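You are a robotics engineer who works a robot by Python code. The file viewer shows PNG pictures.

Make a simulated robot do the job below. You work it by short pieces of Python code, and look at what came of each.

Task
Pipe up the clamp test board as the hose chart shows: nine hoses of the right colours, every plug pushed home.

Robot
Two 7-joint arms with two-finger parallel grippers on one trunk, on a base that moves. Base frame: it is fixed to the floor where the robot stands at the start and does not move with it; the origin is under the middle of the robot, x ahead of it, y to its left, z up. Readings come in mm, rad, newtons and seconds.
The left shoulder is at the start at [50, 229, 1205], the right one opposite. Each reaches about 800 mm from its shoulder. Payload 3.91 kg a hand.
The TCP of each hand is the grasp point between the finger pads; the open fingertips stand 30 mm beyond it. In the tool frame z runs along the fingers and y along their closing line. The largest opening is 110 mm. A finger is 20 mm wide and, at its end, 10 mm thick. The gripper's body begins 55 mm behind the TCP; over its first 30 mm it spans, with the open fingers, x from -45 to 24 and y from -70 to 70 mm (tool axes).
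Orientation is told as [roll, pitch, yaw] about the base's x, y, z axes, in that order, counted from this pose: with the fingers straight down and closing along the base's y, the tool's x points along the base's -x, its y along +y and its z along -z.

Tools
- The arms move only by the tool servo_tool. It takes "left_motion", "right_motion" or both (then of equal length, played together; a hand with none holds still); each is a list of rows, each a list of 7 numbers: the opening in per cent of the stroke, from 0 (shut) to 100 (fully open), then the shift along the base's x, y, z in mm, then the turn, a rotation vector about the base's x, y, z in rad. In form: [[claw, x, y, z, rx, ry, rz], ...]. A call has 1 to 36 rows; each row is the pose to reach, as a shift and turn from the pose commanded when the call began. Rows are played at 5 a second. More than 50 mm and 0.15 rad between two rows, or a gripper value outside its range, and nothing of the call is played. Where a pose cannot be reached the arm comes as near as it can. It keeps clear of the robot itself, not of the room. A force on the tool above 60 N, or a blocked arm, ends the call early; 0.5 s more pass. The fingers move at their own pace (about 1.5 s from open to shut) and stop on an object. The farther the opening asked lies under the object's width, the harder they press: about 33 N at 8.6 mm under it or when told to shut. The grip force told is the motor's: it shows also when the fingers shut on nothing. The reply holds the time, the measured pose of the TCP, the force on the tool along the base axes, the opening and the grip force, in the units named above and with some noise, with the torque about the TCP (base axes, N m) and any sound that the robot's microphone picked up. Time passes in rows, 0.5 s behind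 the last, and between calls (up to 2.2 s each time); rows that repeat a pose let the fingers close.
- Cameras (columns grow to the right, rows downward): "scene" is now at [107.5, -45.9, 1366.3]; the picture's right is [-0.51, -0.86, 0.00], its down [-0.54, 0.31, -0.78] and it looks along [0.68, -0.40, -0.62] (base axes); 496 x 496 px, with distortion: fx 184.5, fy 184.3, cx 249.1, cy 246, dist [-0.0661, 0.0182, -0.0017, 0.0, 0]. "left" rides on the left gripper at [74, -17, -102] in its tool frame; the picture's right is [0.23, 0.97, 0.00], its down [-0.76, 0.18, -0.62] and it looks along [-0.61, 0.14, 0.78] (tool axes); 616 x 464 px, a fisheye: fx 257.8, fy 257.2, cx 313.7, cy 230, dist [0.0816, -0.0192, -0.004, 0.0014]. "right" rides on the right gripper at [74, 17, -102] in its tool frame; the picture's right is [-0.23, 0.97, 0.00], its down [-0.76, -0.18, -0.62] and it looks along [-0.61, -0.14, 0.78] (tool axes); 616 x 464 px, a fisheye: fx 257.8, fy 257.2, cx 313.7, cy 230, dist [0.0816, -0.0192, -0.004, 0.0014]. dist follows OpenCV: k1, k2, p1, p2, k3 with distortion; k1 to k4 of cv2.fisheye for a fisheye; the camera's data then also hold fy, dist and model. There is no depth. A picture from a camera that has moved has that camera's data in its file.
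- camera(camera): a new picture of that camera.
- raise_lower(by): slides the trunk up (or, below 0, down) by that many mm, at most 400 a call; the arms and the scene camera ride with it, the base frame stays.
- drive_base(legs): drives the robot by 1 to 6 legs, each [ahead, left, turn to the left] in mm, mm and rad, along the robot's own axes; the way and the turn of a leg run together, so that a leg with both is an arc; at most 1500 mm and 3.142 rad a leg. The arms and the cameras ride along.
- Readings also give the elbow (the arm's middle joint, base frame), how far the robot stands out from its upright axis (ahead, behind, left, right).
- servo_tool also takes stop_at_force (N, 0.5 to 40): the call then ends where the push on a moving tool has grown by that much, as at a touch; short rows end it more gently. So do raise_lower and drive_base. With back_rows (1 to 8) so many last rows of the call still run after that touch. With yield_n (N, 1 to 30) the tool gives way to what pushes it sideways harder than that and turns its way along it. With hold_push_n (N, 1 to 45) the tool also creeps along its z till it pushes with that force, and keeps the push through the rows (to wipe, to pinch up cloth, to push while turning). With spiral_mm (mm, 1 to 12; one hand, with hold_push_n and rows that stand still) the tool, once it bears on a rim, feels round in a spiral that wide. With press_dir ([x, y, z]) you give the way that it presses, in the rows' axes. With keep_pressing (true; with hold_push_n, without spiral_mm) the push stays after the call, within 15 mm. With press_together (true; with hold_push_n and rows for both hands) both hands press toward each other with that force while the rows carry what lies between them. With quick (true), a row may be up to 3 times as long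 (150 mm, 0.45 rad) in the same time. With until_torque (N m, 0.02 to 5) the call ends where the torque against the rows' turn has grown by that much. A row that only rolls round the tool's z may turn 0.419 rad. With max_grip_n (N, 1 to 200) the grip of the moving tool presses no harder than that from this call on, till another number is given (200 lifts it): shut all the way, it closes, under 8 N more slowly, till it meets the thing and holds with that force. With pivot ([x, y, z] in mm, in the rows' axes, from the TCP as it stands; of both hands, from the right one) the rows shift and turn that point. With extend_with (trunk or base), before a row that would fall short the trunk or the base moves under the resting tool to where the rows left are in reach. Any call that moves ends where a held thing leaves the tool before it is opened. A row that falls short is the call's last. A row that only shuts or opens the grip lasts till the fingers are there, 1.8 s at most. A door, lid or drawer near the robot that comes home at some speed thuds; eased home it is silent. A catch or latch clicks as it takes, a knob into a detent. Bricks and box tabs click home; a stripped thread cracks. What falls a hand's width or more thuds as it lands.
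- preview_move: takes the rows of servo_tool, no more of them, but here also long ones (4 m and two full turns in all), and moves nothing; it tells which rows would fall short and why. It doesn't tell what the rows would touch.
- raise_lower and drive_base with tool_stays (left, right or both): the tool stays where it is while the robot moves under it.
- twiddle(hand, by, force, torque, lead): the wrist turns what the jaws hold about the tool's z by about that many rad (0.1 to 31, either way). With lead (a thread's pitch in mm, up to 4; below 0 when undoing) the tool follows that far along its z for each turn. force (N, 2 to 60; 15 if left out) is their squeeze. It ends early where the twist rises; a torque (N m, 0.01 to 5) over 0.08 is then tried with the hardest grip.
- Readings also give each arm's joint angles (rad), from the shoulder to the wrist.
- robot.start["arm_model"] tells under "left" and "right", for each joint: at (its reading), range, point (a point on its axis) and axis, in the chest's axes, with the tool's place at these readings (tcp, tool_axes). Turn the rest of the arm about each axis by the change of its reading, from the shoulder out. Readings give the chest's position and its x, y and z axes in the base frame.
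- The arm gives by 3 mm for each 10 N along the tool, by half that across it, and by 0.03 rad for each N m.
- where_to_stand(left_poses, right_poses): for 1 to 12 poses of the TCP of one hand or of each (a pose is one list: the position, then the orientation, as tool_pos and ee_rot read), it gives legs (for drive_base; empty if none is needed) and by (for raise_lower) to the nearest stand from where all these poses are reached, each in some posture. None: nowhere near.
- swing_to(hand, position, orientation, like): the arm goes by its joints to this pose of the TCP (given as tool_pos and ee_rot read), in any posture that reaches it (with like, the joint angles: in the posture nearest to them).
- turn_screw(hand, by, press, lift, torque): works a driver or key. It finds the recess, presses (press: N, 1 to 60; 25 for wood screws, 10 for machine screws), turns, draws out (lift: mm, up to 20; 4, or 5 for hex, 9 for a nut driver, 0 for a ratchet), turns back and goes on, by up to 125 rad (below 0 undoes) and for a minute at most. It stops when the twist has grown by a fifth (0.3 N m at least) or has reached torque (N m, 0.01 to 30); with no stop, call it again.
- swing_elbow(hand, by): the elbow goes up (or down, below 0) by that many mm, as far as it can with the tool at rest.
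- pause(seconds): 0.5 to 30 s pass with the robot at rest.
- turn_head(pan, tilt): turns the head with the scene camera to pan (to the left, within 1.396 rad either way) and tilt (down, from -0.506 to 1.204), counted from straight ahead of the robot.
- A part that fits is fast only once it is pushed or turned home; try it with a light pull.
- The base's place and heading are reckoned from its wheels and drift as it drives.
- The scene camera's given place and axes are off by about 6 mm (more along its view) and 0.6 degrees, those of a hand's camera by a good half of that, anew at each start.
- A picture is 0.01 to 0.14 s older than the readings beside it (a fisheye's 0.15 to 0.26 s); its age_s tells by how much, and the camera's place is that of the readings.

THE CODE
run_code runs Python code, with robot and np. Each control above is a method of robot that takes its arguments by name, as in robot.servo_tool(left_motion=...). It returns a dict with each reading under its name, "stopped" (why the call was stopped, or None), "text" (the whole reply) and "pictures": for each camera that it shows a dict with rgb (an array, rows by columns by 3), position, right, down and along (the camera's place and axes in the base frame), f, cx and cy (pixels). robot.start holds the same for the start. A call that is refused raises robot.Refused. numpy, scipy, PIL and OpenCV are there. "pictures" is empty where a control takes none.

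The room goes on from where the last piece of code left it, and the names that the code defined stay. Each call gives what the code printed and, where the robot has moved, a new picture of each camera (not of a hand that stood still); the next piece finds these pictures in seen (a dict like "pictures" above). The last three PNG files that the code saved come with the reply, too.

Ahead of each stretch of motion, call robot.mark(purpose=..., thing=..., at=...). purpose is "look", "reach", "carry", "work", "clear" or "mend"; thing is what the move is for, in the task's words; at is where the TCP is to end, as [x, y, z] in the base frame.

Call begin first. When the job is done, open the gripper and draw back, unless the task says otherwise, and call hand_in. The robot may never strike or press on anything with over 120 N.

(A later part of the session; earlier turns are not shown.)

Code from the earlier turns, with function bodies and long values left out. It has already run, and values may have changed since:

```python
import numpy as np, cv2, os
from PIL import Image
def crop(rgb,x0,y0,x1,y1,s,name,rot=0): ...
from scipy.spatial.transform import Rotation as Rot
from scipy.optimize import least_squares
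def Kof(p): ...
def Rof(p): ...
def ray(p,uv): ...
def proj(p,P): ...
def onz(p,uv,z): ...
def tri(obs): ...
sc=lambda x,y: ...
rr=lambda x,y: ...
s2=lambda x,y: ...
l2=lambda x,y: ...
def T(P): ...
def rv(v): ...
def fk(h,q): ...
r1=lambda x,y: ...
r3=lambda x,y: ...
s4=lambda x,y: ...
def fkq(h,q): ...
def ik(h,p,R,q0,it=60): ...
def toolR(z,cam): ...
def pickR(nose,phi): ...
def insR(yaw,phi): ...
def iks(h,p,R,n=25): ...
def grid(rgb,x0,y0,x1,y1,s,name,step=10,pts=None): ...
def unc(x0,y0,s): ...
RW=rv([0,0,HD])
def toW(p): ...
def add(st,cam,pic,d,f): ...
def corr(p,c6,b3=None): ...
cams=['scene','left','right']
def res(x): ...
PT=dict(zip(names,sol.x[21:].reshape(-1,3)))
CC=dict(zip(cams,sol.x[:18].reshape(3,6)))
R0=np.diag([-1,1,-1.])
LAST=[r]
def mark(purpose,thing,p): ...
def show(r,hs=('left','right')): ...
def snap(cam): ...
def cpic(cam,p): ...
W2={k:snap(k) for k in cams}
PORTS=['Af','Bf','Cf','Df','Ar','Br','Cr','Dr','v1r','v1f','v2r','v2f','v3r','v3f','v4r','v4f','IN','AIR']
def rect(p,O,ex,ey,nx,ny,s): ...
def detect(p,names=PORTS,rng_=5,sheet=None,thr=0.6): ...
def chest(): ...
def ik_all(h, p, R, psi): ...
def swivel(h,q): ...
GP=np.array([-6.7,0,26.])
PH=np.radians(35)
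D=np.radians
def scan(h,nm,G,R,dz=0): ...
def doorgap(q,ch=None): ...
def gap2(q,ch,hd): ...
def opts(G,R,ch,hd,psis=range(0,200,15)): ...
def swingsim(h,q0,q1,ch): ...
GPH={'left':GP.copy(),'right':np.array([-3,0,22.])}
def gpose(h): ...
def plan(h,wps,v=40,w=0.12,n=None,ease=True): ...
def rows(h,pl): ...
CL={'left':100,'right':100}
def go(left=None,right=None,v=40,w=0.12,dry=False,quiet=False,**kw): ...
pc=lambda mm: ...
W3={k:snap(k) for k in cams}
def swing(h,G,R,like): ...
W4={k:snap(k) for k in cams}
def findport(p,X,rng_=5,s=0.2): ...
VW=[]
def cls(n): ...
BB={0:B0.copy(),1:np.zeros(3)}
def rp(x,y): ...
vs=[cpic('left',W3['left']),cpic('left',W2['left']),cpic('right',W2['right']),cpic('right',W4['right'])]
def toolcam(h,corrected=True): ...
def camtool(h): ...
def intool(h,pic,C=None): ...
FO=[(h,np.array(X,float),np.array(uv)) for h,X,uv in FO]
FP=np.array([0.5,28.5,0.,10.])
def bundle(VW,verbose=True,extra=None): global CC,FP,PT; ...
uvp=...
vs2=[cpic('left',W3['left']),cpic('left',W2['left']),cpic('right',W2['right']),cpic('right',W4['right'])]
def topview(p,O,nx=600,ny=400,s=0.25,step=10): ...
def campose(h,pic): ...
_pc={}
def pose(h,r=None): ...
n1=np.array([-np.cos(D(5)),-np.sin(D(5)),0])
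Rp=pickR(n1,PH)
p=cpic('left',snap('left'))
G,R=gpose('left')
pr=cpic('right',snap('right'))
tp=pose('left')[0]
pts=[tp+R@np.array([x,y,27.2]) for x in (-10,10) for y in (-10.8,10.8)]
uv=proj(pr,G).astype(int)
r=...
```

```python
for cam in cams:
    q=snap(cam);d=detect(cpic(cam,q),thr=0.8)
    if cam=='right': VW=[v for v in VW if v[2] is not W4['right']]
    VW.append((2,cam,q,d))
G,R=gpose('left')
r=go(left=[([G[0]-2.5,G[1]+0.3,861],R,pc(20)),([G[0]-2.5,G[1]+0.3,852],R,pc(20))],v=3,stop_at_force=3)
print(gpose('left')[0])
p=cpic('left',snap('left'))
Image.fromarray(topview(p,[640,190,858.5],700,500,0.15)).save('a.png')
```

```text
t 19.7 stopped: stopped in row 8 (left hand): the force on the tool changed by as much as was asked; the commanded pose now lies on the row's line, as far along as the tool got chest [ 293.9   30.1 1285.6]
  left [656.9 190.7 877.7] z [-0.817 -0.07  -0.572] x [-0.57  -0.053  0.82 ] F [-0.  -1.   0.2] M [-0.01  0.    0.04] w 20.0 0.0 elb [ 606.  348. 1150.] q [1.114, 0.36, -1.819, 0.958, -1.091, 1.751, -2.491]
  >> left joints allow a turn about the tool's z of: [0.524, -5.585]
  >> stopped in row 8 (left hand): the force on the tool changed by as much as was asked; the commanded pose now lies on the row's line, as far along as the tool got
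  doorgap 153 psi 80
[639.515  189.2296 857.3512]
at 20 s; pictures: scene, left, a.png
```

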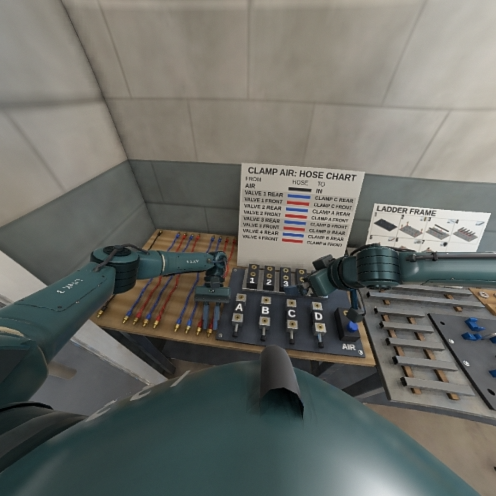

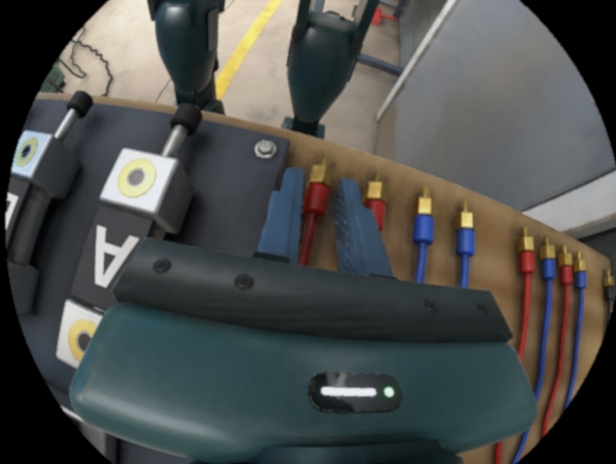

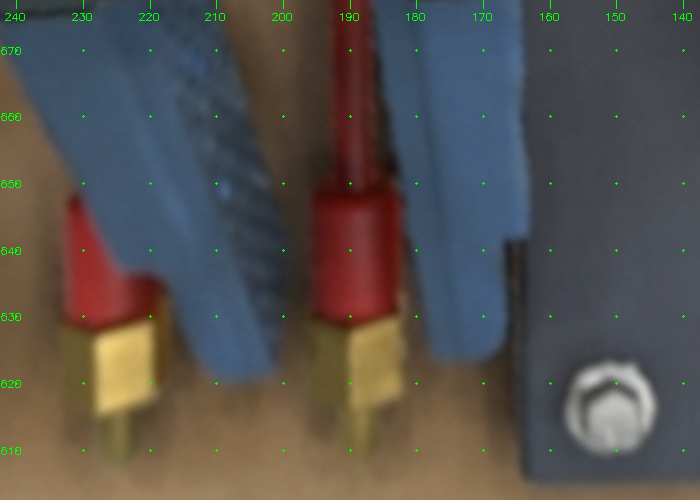

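```python
def grip(h,c_,n=1,**kw):
    r=robot.servo_tool(**{h+'_motion':[[c_,0,0,0,0,0,0]]*n},**kw);LAST[0]=r;CL[h]=c_;show(r,(h,));return r
r=grip('left',0)
q=snap('left');GL0=q
print(gpose('left')[0])
grid(q['rgb'],260,130,380,270,7,'a.png')
pr=cpic('right',snap('right'));uv=proj(pr,gpose('left')[0]).astype(int)
grid(pr['rgb'],uv[0]-50,max(0,uv[1]-40),uv[0]+50,uv[1]+60,8,'b.png')
```

```text
t 20.3 stopped: None chest [ 294.    30.3 1285.7]
  left [657.1 188.4 879.2] z [-0.817 -0.071 -0.572] x [-0.57  -0.052  0.82 ] F [-1.1  0.   0.2] M [-0.01  0.    0.03] w 11.9 32.9 elb [ 608.  350. 1153.] q [1.115, 0.365, -1.817, 0.965, -1.091, 1.751, -2.485]
  >> left joints allow a turn about the tool's z of: [0.524, -5.585]
[639.6957 186.9134 858.809 ]
at 20 s; pictures: scene, left, a.png, b.png
```

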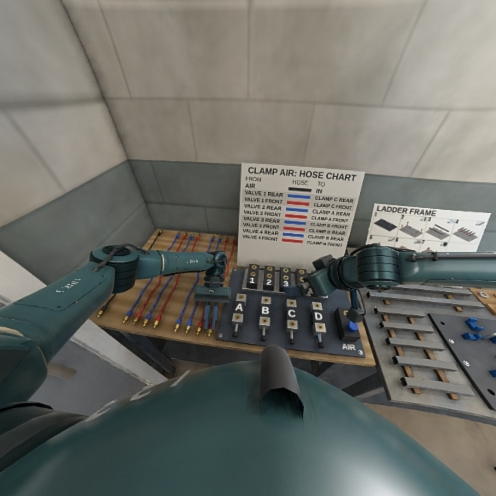

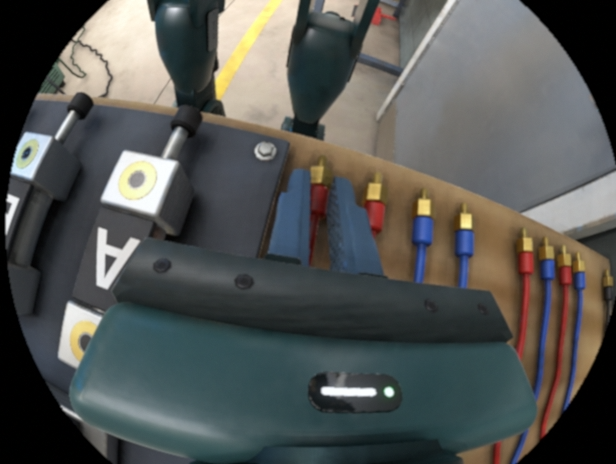

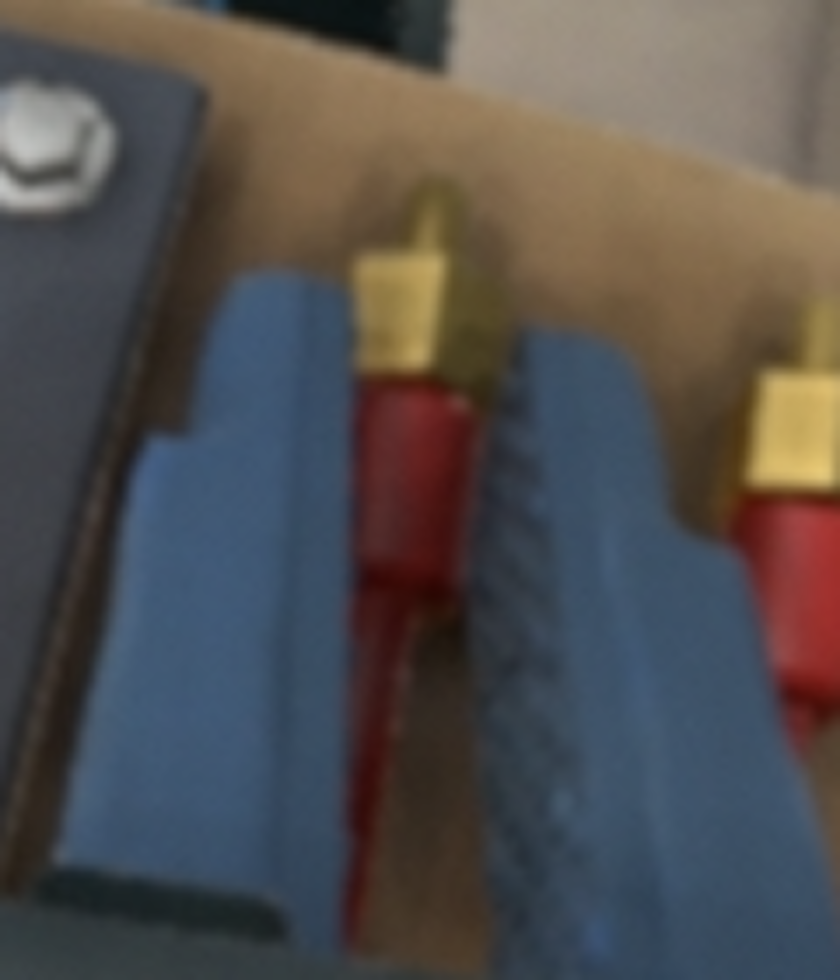

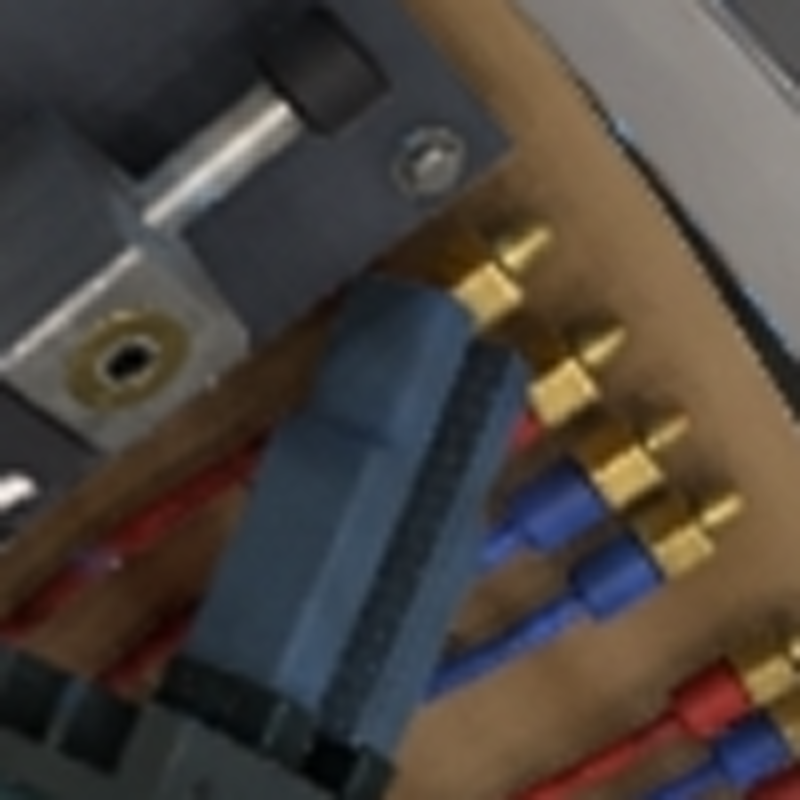

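```python
def simpath(h,pl,psi=None):
    q=np.array(LAST[0][h+'_joint angles']);psi=swivel(h,q) if psi is None else D(psi);out=[]
    for p,R,c_ in pl:
        so=ik_all(h,p-chest(),R,psi)
        if not so: out.append('none');continue
        qn=min(so,key=lambda x:np.abs(x-q).sum());j=np.abs(qn-q).max();q=qn
        out.append('%s j%.2f %s'%(q.round(2),j,'gap %d'%doorgap(q) if h=='left' else ''))
    print('\n'.join(out))
G,R=gpose('left')
wp=[([645,189,900],R,0),([690,190,1060],insR(D(0),D(-5)),0),([750,175,1240],insR(D(-20),PH),0)]
def insR(yaw,phi):
    f=np.array([np.cos(yaw),np.sin(yaw),0])
    z=f*np.sin(phi)+np.array([0,0,-1.])*np.cos(phi)
    return toolR(z,-f*np.cos(phi)+np.array([0,0,-1.])*np.sin(phi))
wp=[([645,189,900],R,0),([690,190,1060],insR(D(0),D(-5)),0),([750,175,1240],insR(D(-20),PH),0)]
pls=go(left=wp,dry=True);simpath('left',pls['left'])
```

```text
16 rows every row is in reach
[ 1.16  0.4  -1.82  1.04 -1.06  1.76 -2.44] j0.08 gap 147
[ 1.24  0.46 -1.82  1.19 -1.05  1.74 -2.37] j0.15 gap 136
[ 1.33  0.53 -1.82  1.36 -1.08  1.67 -2.29] j0.17 gap 117
[ 1.41  0.59 -1.83  1.51 -1.13  1.61 -2.22] j0.14 gap 101
[ 1.49  0.64 -1.83  1.63 -1.18  1.56 -2.16] j0.12 gap 88
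[ 1.55  0.68 -1.83  1.73 -1.24  1.51 -2.11] j0.11 gap 76
[ 1.62  0.71 -1.83  1.83 -1.3   1.48 -2.05] j0.10 gap 66
[ 1.68  0.74 -1.82  1.92 -1.36  1.46 -1.99] j0.09 gap 57
[ 1.75  0.77 -1.81  2.   -1.42  1.44 -1.95] j0.08 gap 48
[ 1.81  0.8  -1.8   2.06 -1.46  1.42 -1.96] j0.07 gap 39
[ 1.88  0.83 -1.79  2.11 -1.5   1.4  -1.99] j0.07 gap 32
[ 1.94  0.86 -1.77  2.15 -1.53  1.37 -2.02] j0.06 gap 26
[ 2.    0.88 -1.76  2.17 -1.55  1.34 -2.06] j0.06 gap 21
[ 2.07  0.9  -1.76  2.19 -1.58  1.31 -2.1 ] j0.06 gap 16
[ 2.13  0.92 -1.76  2.19 -1.6   1.26 -2.15] j0.06 gap 12
[ 2.16  0.93 -1.76  2.19 -1.61  1.23 -2.18] j0.03 gap 10
at 20 s; pictures: scene
```

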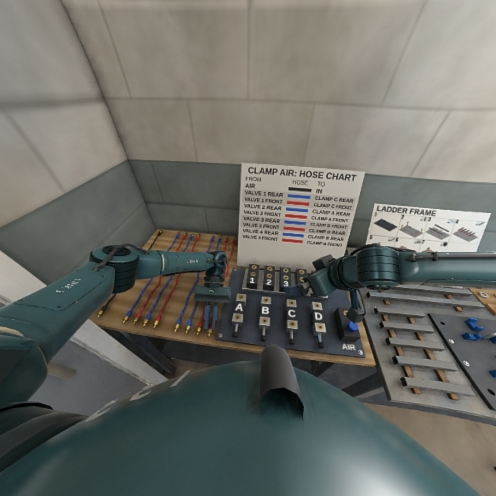

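```python
G,R=gpose('left')
mark('carry','red hose',G+[0,0,45]-R@GP)
r=go(left=[(G+[2,2,45],R,0)],v=25)
r=robot.drive_base(legs=[[0,-100,0]],tool_stays='left');LAST[0]=r;show(r);print(r['robot x, y, heading'])
q=np.array(r['left_joint angles']);print(doorgap(q),np.degrees(swivel('left',q)))
```

```text
t 21.4 stopped: None chest [ 293.9   30.2 1285.7]
  left [658.4 191.8 926.1] z [-0.817 -0.069 -0.573] x [-0.57  -0.054  0.82 ] F [-0.1 -0.1 -0.1] M [0.01 0.02 0.05] w 11.9 33.6 elb [ 611.  373. 1174.] q [1.192, 0.447, -1.785, 1.131, -1.059, 1.787, -2.386]
  >> left joints allow a turn about the tool's z of: [0.698, -5.585]
  doorgap 139 psi 82
t 23.9 stopped: None chest [ 292.5  -69.7 1284.4]
  left [658.  192.  925.5] z [-0.817 -0.069 -0.572] x [-0.569 -0.054  0.82 ] F [ 0.8 -0.5  0.4] M [-0.   -0.04 -0.03] w 11.9 33.1 elb [ 587.  326. 1186.] q [1.197, 0.634, -1.796, 1.131, -1.133, 1.85, -2.564]
  right [ 719.1 -176.9 1059.6] z [ 0.443  0.368 -0.818] x [-0.624 -0.528 -0.576] F [ 0.4  0.3 -0.1] M [0.   0.01 0.  ] w 110.1 0.2 elb [ 557. -519. 1319.] q [1.772, 0.852, -2.066, 2.232, 0.935, -0.789, 0.962]
[169.1, -251.6, -0.749]
181.05876796071826 76.85649055537705
at 24 s; pictures: scene, right, left
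```

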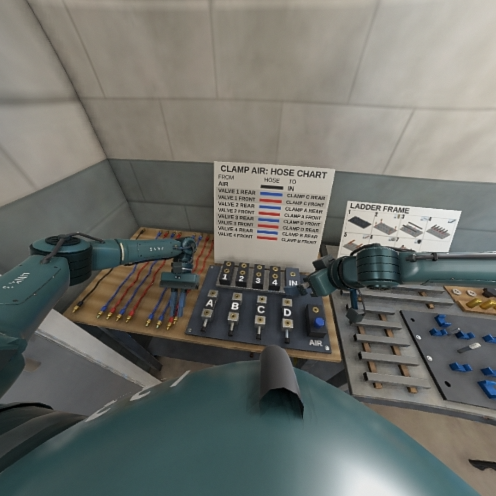

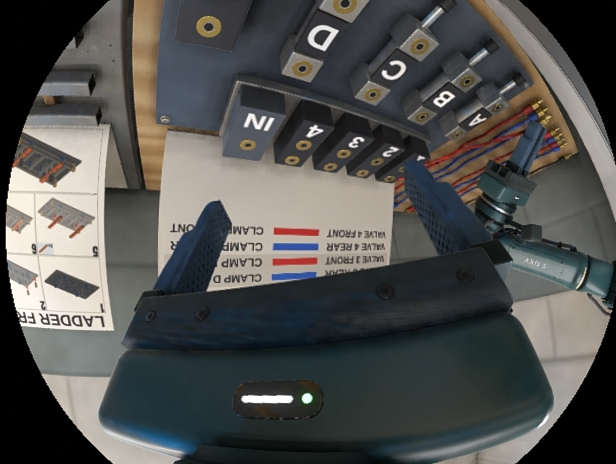

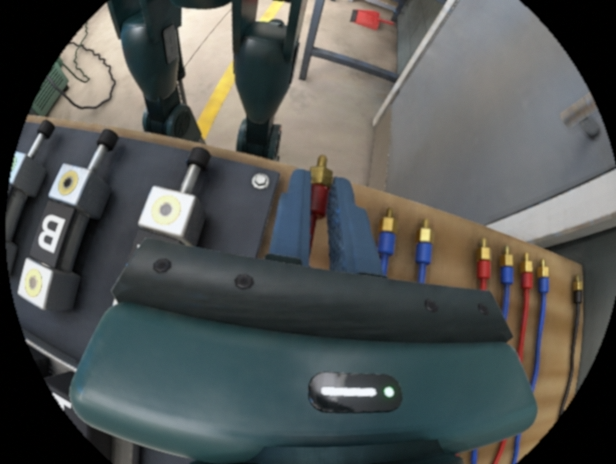

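```python
W5={k:snap(k) for k in cams}
for cam in cams:
    q=cpic(cam,W5[cam]);d=detect(q,rng_=7,thr=0.8);print(cam,len(d),np.round([onz(q,uv,PT[n][2])-PT[n] for n,uv in d.items()],1)[:,:2].tolist())
G,R=gpose('left')
wp=[([670,190,1060],insR(D(0),D(-15)),0),([700,170,1230],insR(D(-5),D(20)),0),([740,120,1310],insR(D(-20),PH),0)]
pls=go(left=wp,dry=True);simpath('left',pls['left'])
```

```text
scene 13 [[1.0, 0.6], [0.2, 0.4], [-0.2, 0.4], [-0.2, 0.6], [0.4, 0.4], [-0.8, 0.4], [0.0, 0.6], [-0.2, 0.2], [-0.2, 0.4], [-0.2, 0.8], [-0.2, 0.4], [-0.2, 0.4], [-0.8, 0.8]]
left 3 [[-0.2, -0.8], [-0.2, -0.6], [-0.2, -1.0]]
right 15 [[0.2, 0.6], [0.0, 0.4], [0.0, 0.2], [0.6, 0.6], [0.4, 0.4], [0.2, 0.2], [0.2, 0.0], [0.6, 0.0], [0.6, -0.2], [0.8, 0.0], [0.4, -0.2], [0.2, -0.2], [0.4, 0.0], [0.2, -0.2], [0.0, 0.0]]
16 rows every row is in reach
[ 1.25  0.68 -1.81  1.23 -1.13  1.81 -2.52] j0.10 gap 169
[ 1.34  0.75 -1.84  1.39 -1.15  1.74 -2.46] j0.16 gap 150
[ 1.44  0.82 -1.87  1.54 -1.18  1.68 -2.41] j0.14 gap 134
[ 1.55  0.87 -1.9   1.66 -1.2   1.63 -2.37] j0.13 gap 122
[ 1.66  0.92 -1.93  1.77 -1.23  1.58 -2.32] j0.11 gap 110
[ 1.78  0.96 -1.96  1.87 -1.25  1.55 -2.29] j0.12 gap 95
[ 1.9   1.   -2.    1.96 -1.27  1.52 -2.26] j0.12 gap 80
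[ 2.04  1.03 -2.04  2.03 -1.29  1.49 -2.24] j0.14 gap 65
[ 2.18  1.05 -2.08  2.09 -1.29  1.46 -2.23] j0.14 gap 51
[ 2.31  1.06 -2.1   2.14 -1.29  1.44 -2.22] j0.13 gap 41
[ 2.43  1.06 -2.12  2.17 -1.3   1.42 -2.21] j0.12 gap 36
[ 2.52  1.06 -2.12  2.19 -1.31  1.39 -2.2 ] j0.09 gap 34
[ 2.58  1.05 -2.13  2.18 -1.31  1.34 -2.26] j0.07 gap 35
[ 2.6   1.03 -2.1   2.15 -1.3   1.29 -2.33] j0.07 gap 39
[ 2.59  1.01 -2.05  2.11 -1.3   1.24 -2.39] j0.06 gap 44
[ 2.57  0.99 -2.02  2.09 -1.31  1.21 -2.42] j0.03 gap 47
at 24 s; pictures: scene
```

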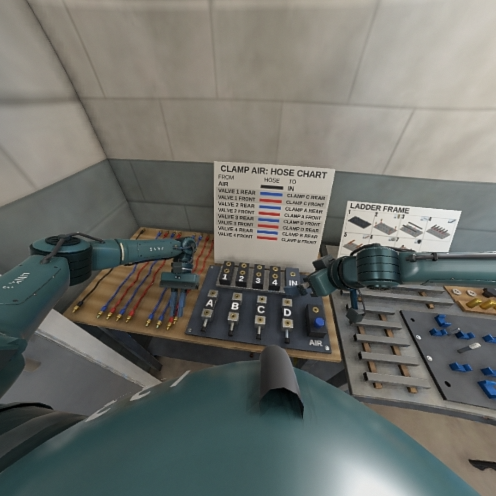

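```python
def doorgap(q,ch=None):
    ch=chest() if ch is None else ch
    _,_,pts,_=fkq('left',q);pts=pts+ch
    L=np.r_[np.linspace(pts[1],pts[3],12),np.linspace(pts[3],pts[5],12)]
    d1=np.hypot(np.maximum(0,np.maximum(505-L[:,0],L[:,0]-563)),np.maximum(0,507-L[:,1]))
    d2=np.sqrt((L[:,0]-445)**2+(L[:,1]-470)**2+np.maximum(0,L[:,2]-1262)**2)-14
    d3=np.where(L[:,0]<563,530,612)-L[:,1]
    return min(d1.min(),d2.min(),d3.min())
wp=[([660,185,1060],insR(D(5),D(-35)),0),([680,150,1200],insR(D(5),D(-10)),0),([740,90,1300],insR(D(-15),PH),0)]
pls=go(left=wp,dry=True);simpath('left',pls['left'])
```

```text
16 rows every row is in reach
[ 1.26  0.68 -1.81  1.24 -1.12  1.83 -2.51] j0.11 gap 168
[ 1.39  0.76 -1.84  1.4  -1.09  1.79 -2.43] j0.16 gap 148
[ 1.52  0.82 -1.87  1.53 -1.07  1.77 -2.37] j0.13 gap 134
[ 1.66  0.86 -1.9   1.63 -1.05  1.75 -2.32] j0.14 gap 125
[ 1.8   0.89 -1.93  1.72 -1.03  1.73 -2.27] j0.14 gap 119
[ 1.95  0.9  -1.95  1.79 -1.01  1.71 -2.21] j0.15 gap 116
[ 2.08  0.89 -1.95  1.84 -1.    1.7  -2.16] j0.13 gap 118
[ 2.17  0.88 -1.93  1.88 -1.01  1.68 -2.11] j0.09 gap 121
[ 2.24  0.87 -1.91  1.91 -1.04  1.65 -2.11] j0.06 gap 122
[ 2.29  0.87 -1.89  1.94 -1.07  1.61 -2.13] j0.05 gap 123
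[ 2.33  0.87 -1.87  1.96 -1.11  1.57 -2.14] j0.04 gap 123
[ 2.36  0.87 -1.85  1.98 -1.15  1.53 -2.16] j0.05 gap 123
[ 2.39  0.87 -1.83  2.01 -1.21  1.48 -2.17] j0.06 gap 122
[ 2.4   0.88 -1.82  2.05 -1.29  1.41 -2.18] j0.07 gap 121
[ 2.4   0.9  -1.82  2.09 -1.38  1.34 -2.19] j0.09 gap 118
[ 2.39  0.91 -1.82  2.12 -1.43  1.3  -2.18] j0.05 gap 116
at 24 s; pictures: scene
```

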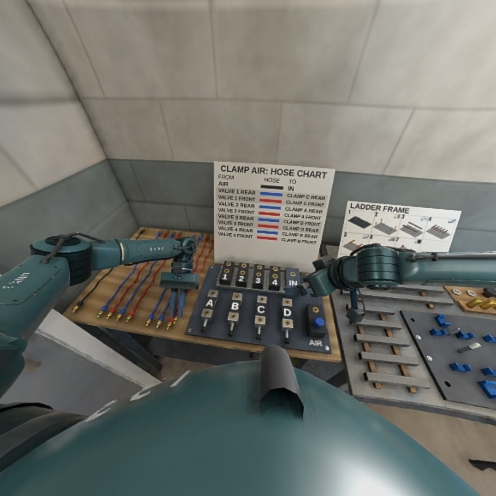

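```python
mark('carry','red hose',[690,150,1250])
r=go(left=[([660,185,1060],insR(D(5),D(-35)),0),([685,150,1230],insR(D(3),D(-5)),0)])
r=robot.pause(seconds=0.5);LAST[0]=r
grid(snap('scene')['rgb'],90,60,350,360,4,'a.png')
q=snap('right');grid(q['rgb'],300,0,616,330,3,'b.png')
```

```text
t 26.3 stopped: None chest [ 292.3  -67.1 1284.4]
  left [ 680.5  151.2 1258. ] z [-0.09  -0.007 -0.996] x [-0.994 -0.055  0.091] F [-0.1 -0.4 -1. ] M [-0.01  0.04 -0.02] w 11.8 32.9 elb [ 535.  393. 1364.] q [1.958, 0.901, -1.52, 1.887, -1.138, 1.866, -2.025]
  >> left joints allow a turn about the tool's z of: [1.047, -5.411]
  doorgap 114 psi 91
at 30 s; pictures: scene, left, a.png, b.png
```

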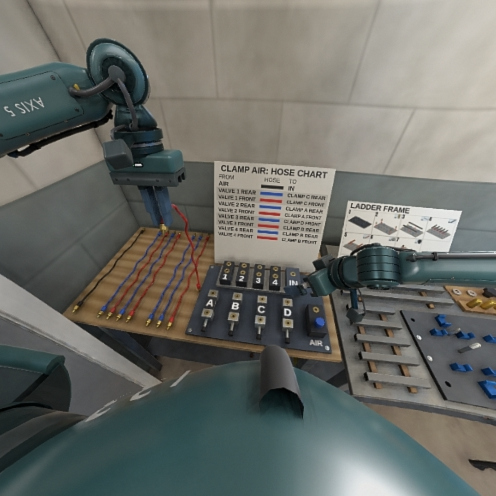

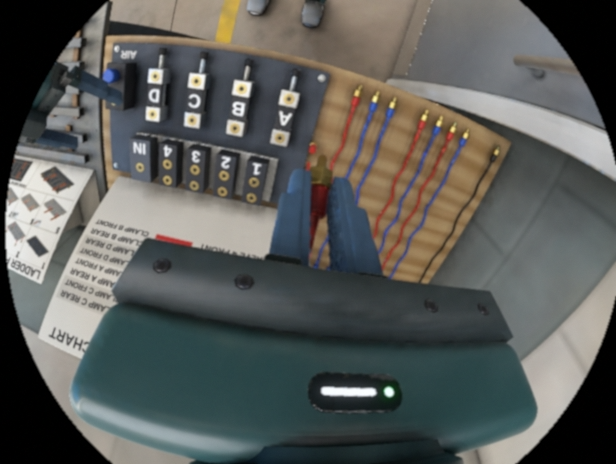

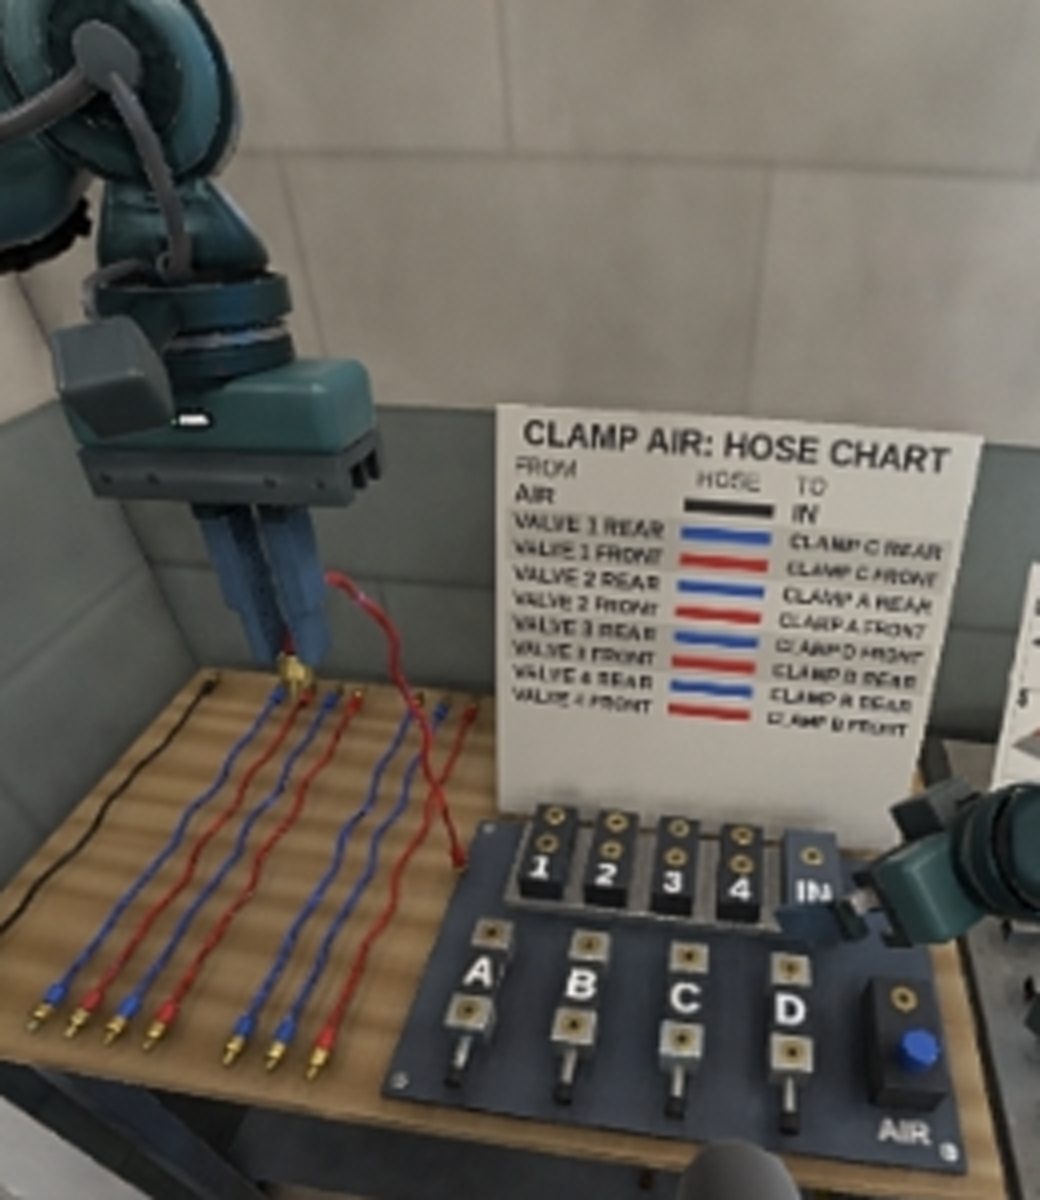

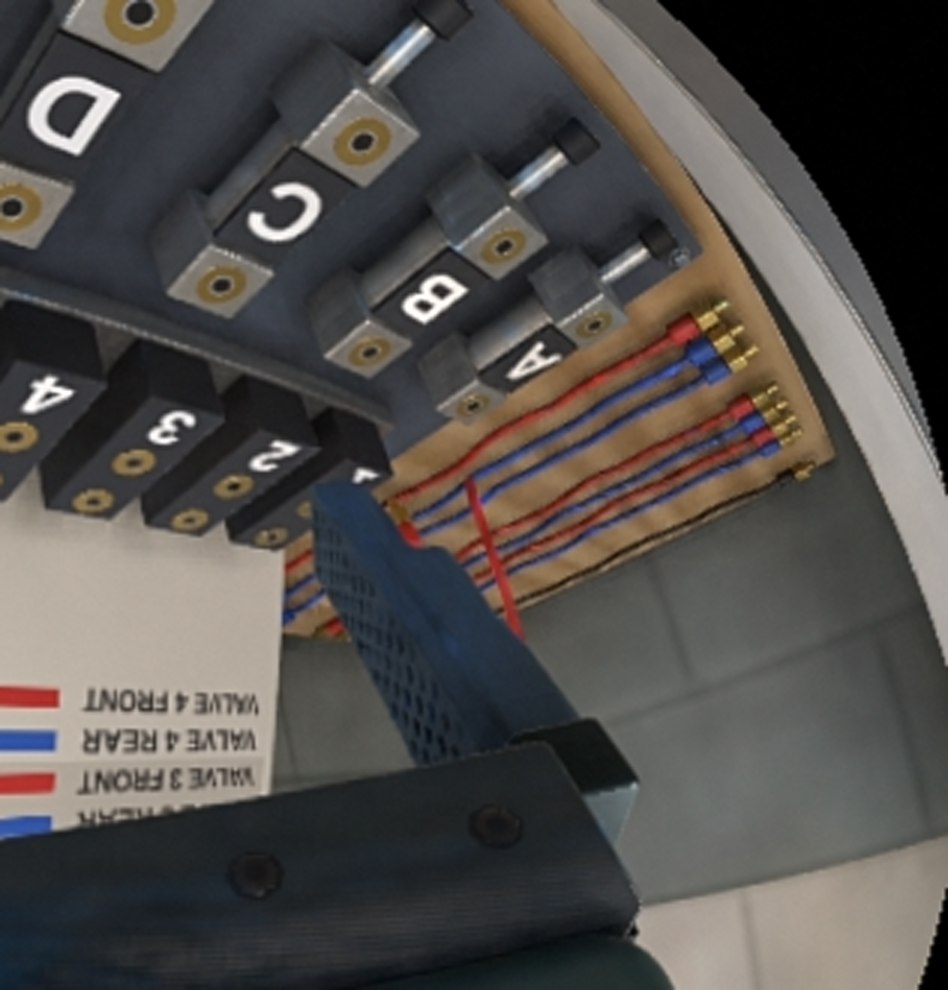

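```python
W6={k:snap(k) for k in cams}
grid(W6['scene']['rgb'],130,180,250,320,7,'a.png')
grid(W6['right']['rgb'],380,100,616,330,4,'b.png')
grid(W6['left']['rgb'],260,110,380,270,6,'c.png')
```

```text
at 34 s; pictures: a.png, b.png, c.png
```

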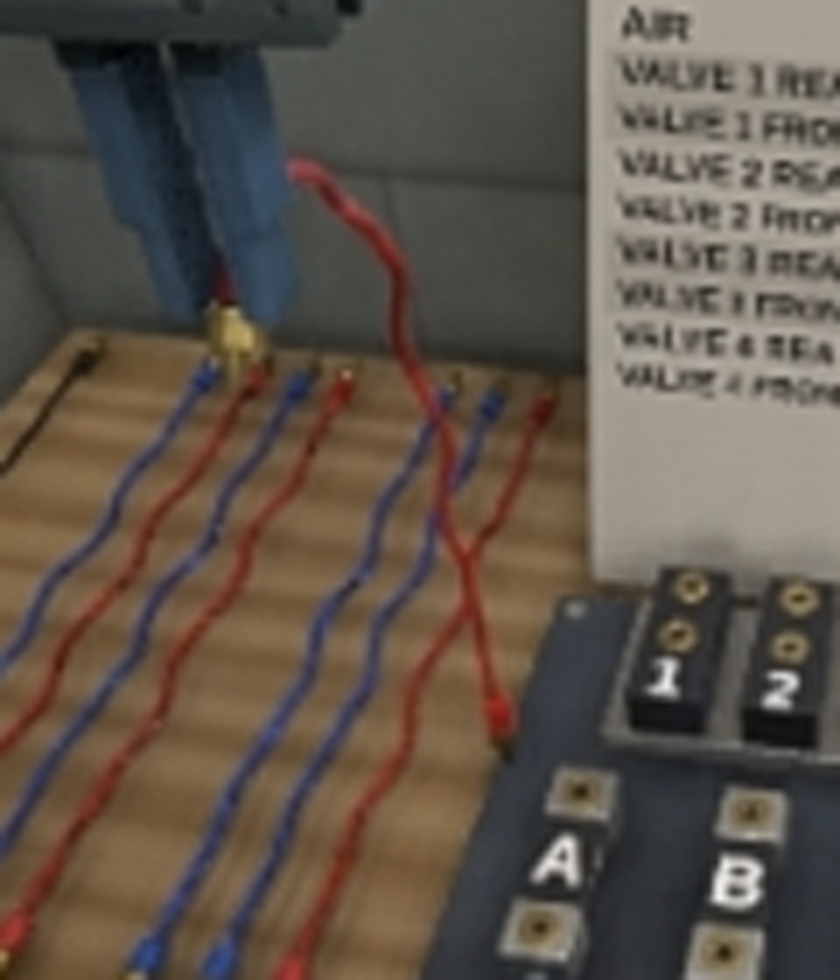

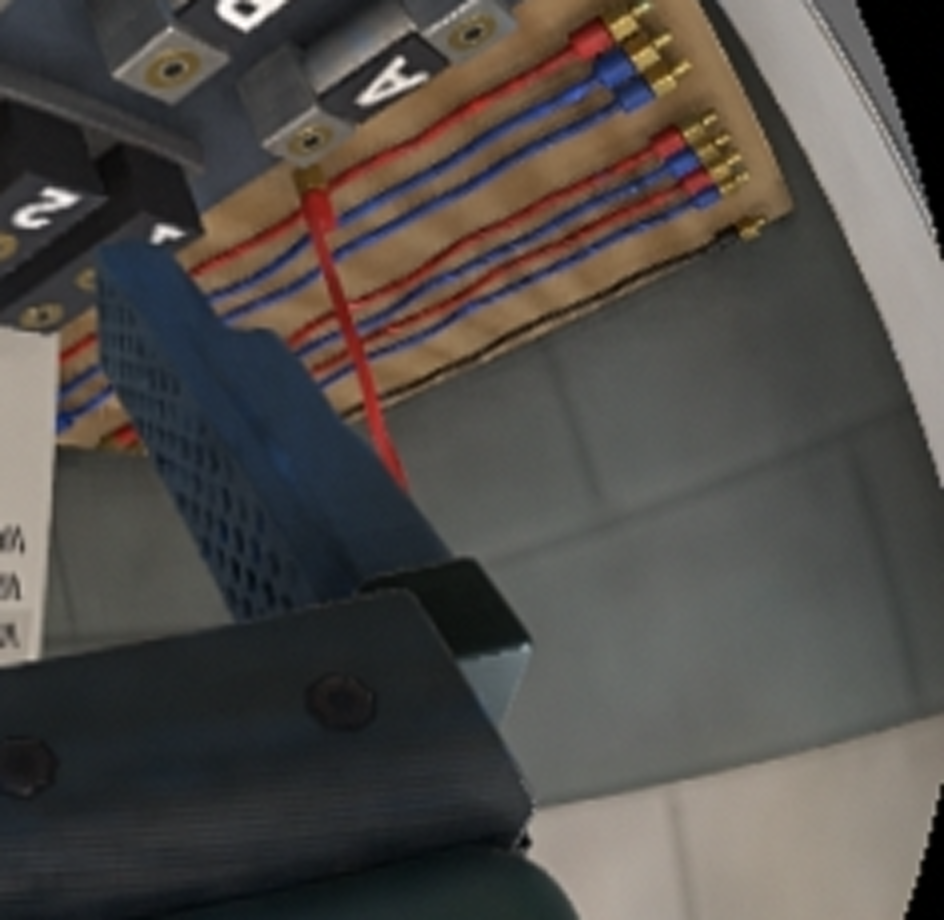

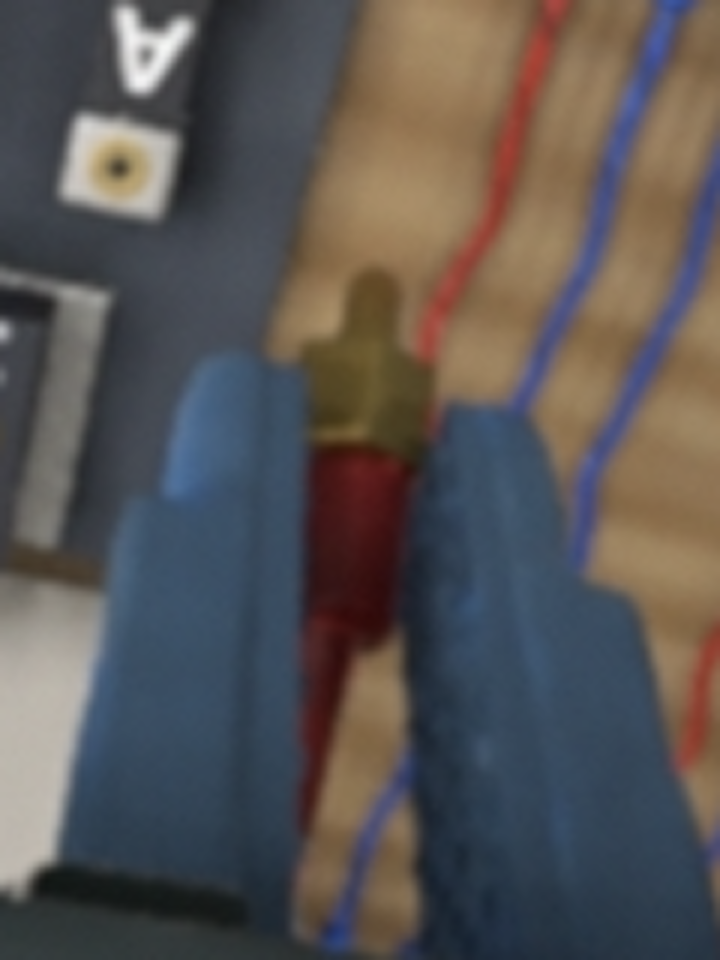

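```python
tl=[];tl2=[]
for i in range(4):
    tl.append(cv2.resize(snap('right')['rgb'][110:230,400:520],None,fx=2.6,fy=2.6,interpolation=cv2.INTER_CUBIC))
    tl2.append(cv2.resize(snap('scene')['rgb'][255:307,175:227],None,fx=6,fy=6,interpolation=cv2.INTER_CUBIC))
    if i<3: r=robot.pause(seconds=0.5);LAST[0]=r;print(r['clock'])
Image.fromarray(np.vstack([np.hstack(tl),np.hstack(tl2)])).save('a.png')
print(tri([(cpic('right',W6['right']),unc(380,100,4)(318,210)),(cpic('scene',W6['scene']),unc(130,180,7)(499,718))]))
```

```text
38.1
39.8
41.8
(array([774.306 , 159.2335, 896.6585]), [array([-0.8,  1.3]), array([-0.2,  0.7])])
at 43 s; pictures: scene, a.png
```

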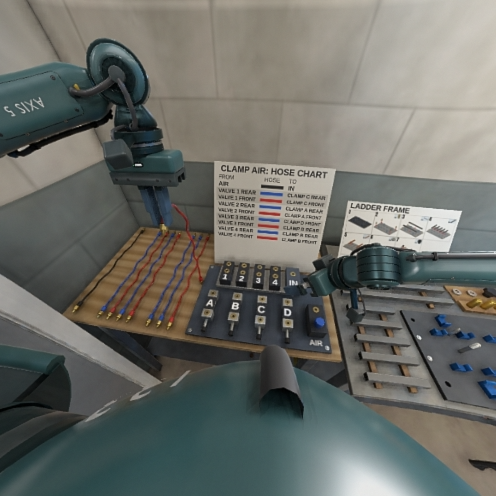

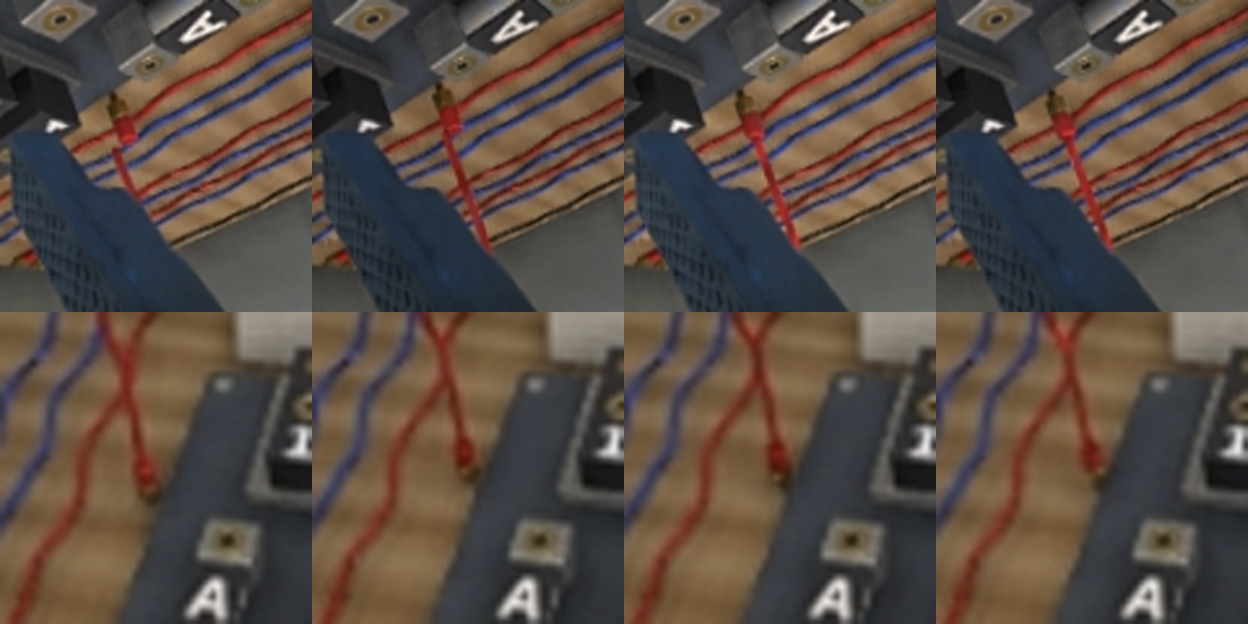

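```python
def smooth(h,pl,k=6):
    p0,R0_=pose(h);n=len(pl)
    P=np.array([p0]*(k-1)+[x[0] for x in pl]+[pl[-1][0]]*(k-1));Rs=Rot.from_matrix([R0_]*(k-1)+[x[1] for x in pl]+[pl[-1][1]]*(k-1));C=np.array([CL[h]]*(k-1)+[x[2] for x in pl]+[pl[-1][2]]*(k-1))
    return [(P[i:i+k].mean(0),Rs[i:i+k].mean().as_matrix(),float(C[i:i+k].mean())) for i in range(n+k-1)]
def go(left=None,right=None,v=40,w=0.12,dry=False,quiet=False,sm=0,tail=0,**kw):
    W_={h:x for h,x in (('left',left),('right',right)) if x}
    pls={h:plan(h,x,v,w,ease=not sm) for h,x in W_.items()}
    if len(pls)==2:
        for _ in range(3):
            N=max(len(x) for x in pls.values());pls={h:plan(h,x,v,w,n=N,ease=not sm) for h,x in W_.items()}
    if sm: pls={h:smooth(h,x,sm) for h,x in pls.items()}
    pls={h:x+[x[-1]]*tail for h,x in pls.items()}
    a_={h+'_motion':rows(h,x) for h,x in pls.items()}
    if dry:
        print(len(list(pls.values())[0]),'rows',robot.preview_move(**a_)['text'])
        if 'left' in pls:
            q=np.array(LAST[0]['left_joint angles']);g={}
            for psi in (60,75,90):
                g[psi]=[min([doorgap(x) for x in ik_all('left',p-chest(),R,D(psi))] or [999]) for p,R,_ in pls['left']]
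            print('  gaps',{k:int(min(x)) for k,x in g.items()})
        return pls
    r=robot.servo_tool(**a_,**kw);LAST[0]=r
    for h,x in W_.items(): CL[h]=x[-1][2]
    if not quiet:
        show(r,tuple(W_))
        for h,x in W_.items(): print('  ',h,'G',gpose(h)[0].round(1),'aim',np.round(x[-1][0],1),'psi',round(np.degrees(swivel(h,np.array(r[h+'_joint angles'])))))
        if 'left' in W_: print('   doorgap',round(doorgap(np.array(r['left_joint angles']))))
    return r
wl=[([700,135,1290],insR(D(-10),D(10)),0),([735,80,1330],insR(D(-35),PH),0)]
wr=[([765,-40,1025],insR(D(60),PH),pc(50))]
go(left=wl,right=wr,sm=6,dry=True)
mark('reach','free plug of the red hose',[755,-50,1040])
r=go(left=wl,right=wr,sm=6)
```

```text
14 rows every row is in reach
  gaps {60: 147, 75: 118, 90: 102}
t 47.2 stopped: None chest [ 292.8  -67.7 1286.6]
  left [ 718.4   92.  1348.8] z [ 0.477 -0.325 -0.817] x [-0.667  0.471 -0.577] F [-0.4 -0.1 -0.3] M [ 0.01  0.04 -0.03] w 11.8 33.2 elb [ 523.  403. 1370.] q [1.97, 0.948, -1.269, 2.021, -1.393, 1.489, -2.588]
  right [ 756.1  -51.1 1040.7] z [ 0.282  0.498 -0.82 ] x [-0.409 -0.711 -0.572] F [-0.1  0.3 -0.2] M [-0.01 -0.01 -0.04] w 50.0 0.1 elb [ 630. -414. 1320.] q [1.723, 0.44, -2.042, 1.852, 1.264, -0.585, 0.552]
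  >> left joints allow a turn about the tool's z of: [0.349, -5.585]
  >> right joints allow a turn about the tool's z of: [3.491, -4.363]
   left G [ 735.3   80.4 1331.4] aim [ 735   80 1330] psi 99
   right G [ 763.5  -38.  1024.4] aim [ 765  -40 1025] psi 69
   doorgap 105
at 48 s; pictures: scene, right, left
```

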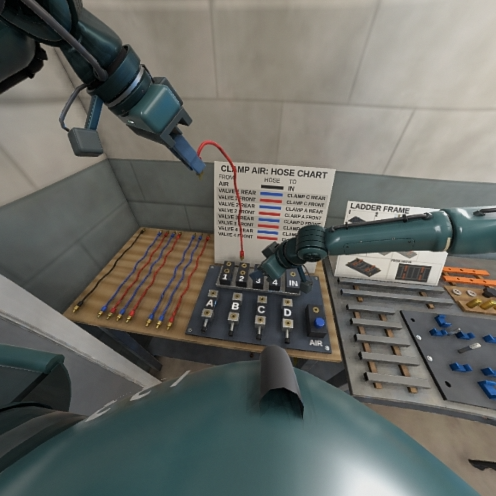

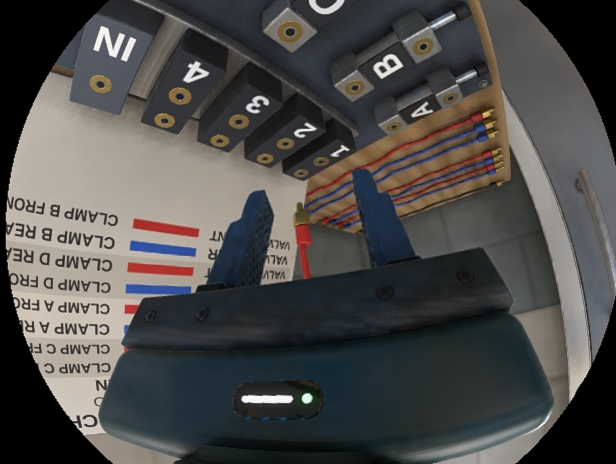

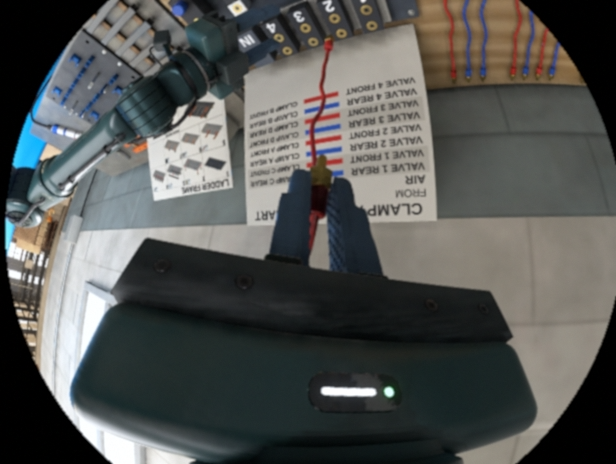

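```python
def pnp(cam,pic,names=PORTS,thr=0.8,rng_=7,verbose=True):
    """calibrated picture, its pose refined on the port rings"""
    q=cpic(cam,pic);d=detect(q,names,rng_=rng_,thr=thr)
    if not d: 
        if verbose: print(cam,'no rings')
        return q,d
    X=np.array([PT[n] for n in d]);uv=np.array(list(d.values()))
    def f(x): return np.r_[((proj(corr(q,x),X)-uv)/0.25).ravel(),x/[2,2,2,.004,.004,.004]]
    s=least_squares(f,np.zeros(6),loss='soft_l1',x_scale=[1,1,1,.003,.003,.003]);q2=corr(q,s.x)
    if verbose: print(cam,len(d),'rings rms',round(float(np.sqrt(np.mean((proj(q2,X)-uv)**2))),2),'shift',(q2['position']-q['position']).round(1),'rot',(s.x[3:]*1000).round(1))
    return q2,d
def truepose(h,q):
    t=intool(h,q);R=Rof(q)@Rof(t).T;return q['position']-R@t['position'],R
def cview(p,X,half=35,n=350,up=(0,0,1)):
    """upright view round X, square to the line of sight; returns image and a pixel->uv map"""
    d=np.array(X,float)-p['position'];d/=np.linalg.norm(d);ex=np.cross(d,up);ex/=np.linalg.norm(ex);ey=np.cross(d,ex);s=2*half/n
    im=rect(p,X,ex,ey,n,n,s)
    back=lambda x,y:proj(p,np.array(X,float)+ex*(x-(n-1)/2)*s+ey*(y-(n-1)/2)*s)
    def fwd(Y):
        v=np.array(Y,float)-p['position'];t=((np.array(X)-p['position'])@d)/(v@d);Z=p['position']+v*t-X
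        return np.array([Z@ex/s+(n-1)/2,Z@ey/s+(n-1)/2])
    return im,back,fwd
W7={k:snap(k) for k in cams};Q={k:pnp(k,W7[k])[0] for k in cams}
X,e=tri([(Q['right'],(303,235)),(Q['left'],(329,46)),(Q['scene'],(241,255))]);print(X,e)
CV={k:cview(Q[k],X,40,400) for k in cams}
Image.fromarray(np.hstack([CV[k][0] for k in cams])).save('a.png')
```

```text
scene 12 rings rms 0.06 shift [ 0.1 -0.2 -0.1] rot [-0.2 -0.1 -1.3]
left 8 rings rms 0.08 shift [ 0.5 -1.1 -1.2] rot [-0.3  0.6 -1.5]
right 14 rings rms 0.09 shift [ 0.3 -3.7  0.4] rot [-0.5 -0.5 -0.8]
[ 826.6148   19.4915 1016.2388] [array([ 0.2, -1.6]), array([-0.4, -1.8]), array([ 0.2, -1.3])]
at 48 s; pictures: a.png
```

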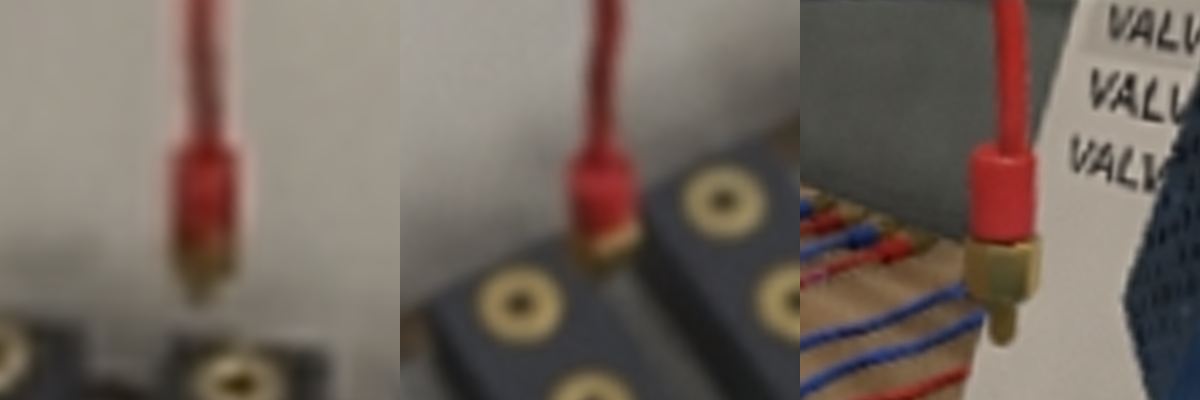

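```python
def tric(CV,Q,pk): return tri([(Q[k],CV[k][1](*xy)) for k,xy in pk.items()])
Xs,e=tric(CV,Q,dict(scene=(206,190),left=(203,198),right=(203,193)));print(Xs,e)
Xt,e=tric(CV,Q,dict(scene=(199,301),right=(202,343)));print(Xt,e,np.linalg.norm(Xt-Xs))
pt,Rt=truepose('right',Q['right']);Gt=pt+Rt@GPH['right'];G,R=gpose('right');print('true',Gt,'read',G)
mark('reach','free plug of the red hose',Xs-R@GPH['right'])
r=go(right=[(G+(Xs-Gt),R,pc(30))],v=25,tail=1)
def look(X,ks=cams,half=40,n=400,name='a.png',marks=None):
    global Q,CV,WP
    WP={k:snap(k) for k in ks};Q={k:pnp(k,WP[k])[0] for k in ks}
    X=X() if callable(X) else X
    CV={k:cview(Q[k],X,half,n) for k in ks};ims=[]
    for k in ks:
        im=CV[k][0].copy()
        for Y in (marks() if marks else []): cv2.drawMarker(im,tuple(int(round(v)) for v in CV[k][2](Y)),(0,255,0),cv2.MARKER_CROSS,7,1)
        ims.append(im)
    Image.fromarray(np.hstack(ims)).save(name)
def tG(h,off=None):
    p,R=truepose(h,Q[h]);return p+R@(GPH[h] if off is None else np.array(off,float))
look(lambda:tG('right'),marks=lambda:[tG('right')])
print(tG('right'))
```

```text
[ 826.6971   18.6454 1017.8162] [array([-0.1,  0.3]), array([-0.1,  0.6]), array([0.1, 0. ])]
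[827.842   19.8979 984.7901] [array([-0. ,  0.1]), array([-0.1,  0.2])] 33.06961659566889
true [ 763.9332  -41.7426 1024.859 ] read [ 763.5492  -37.9859 1024.3671]
t 49.0 stopped: None chest [ 292.7  -67.8 1286.6]
  right [ 816.9    7.6 1032.9] z [ 0.286  0.498 -0.819] x [-0.407 -0.711 -0.574] F [ 0.2 -0.1  0.4] M [ 0.01 -0.02 -0.03] w 29.6 0.0 elb [ 650. -343. 1299.] q [1.642, 0.209, -1.983, 1.475, 1.504, -0.59, 0.297]
  >> right joints allow a turn about the tool's z of: [2.793, -3.316]
   right G [ 824.4   20.7 1016.6] aim [ 826.3   22.4 1017.3] psi 70
scene 16 rings rms 0.06 shift [-0.  -0.3  0. ] rot [-0.1  0.2 -1.4]
left 6 rings rms 0.06 shift [ 0.4 -1.1 -1.3] rot [-0.2 -0.6  0.6]
right 9 rings rms 0.08 shift [-0.1 -1.8  1.2] rot [ 1.7  0.4 -3.7]
[ 824.2386   18.8689 1017.5209]
at 49 s; pictures: scene, right, a.png
```

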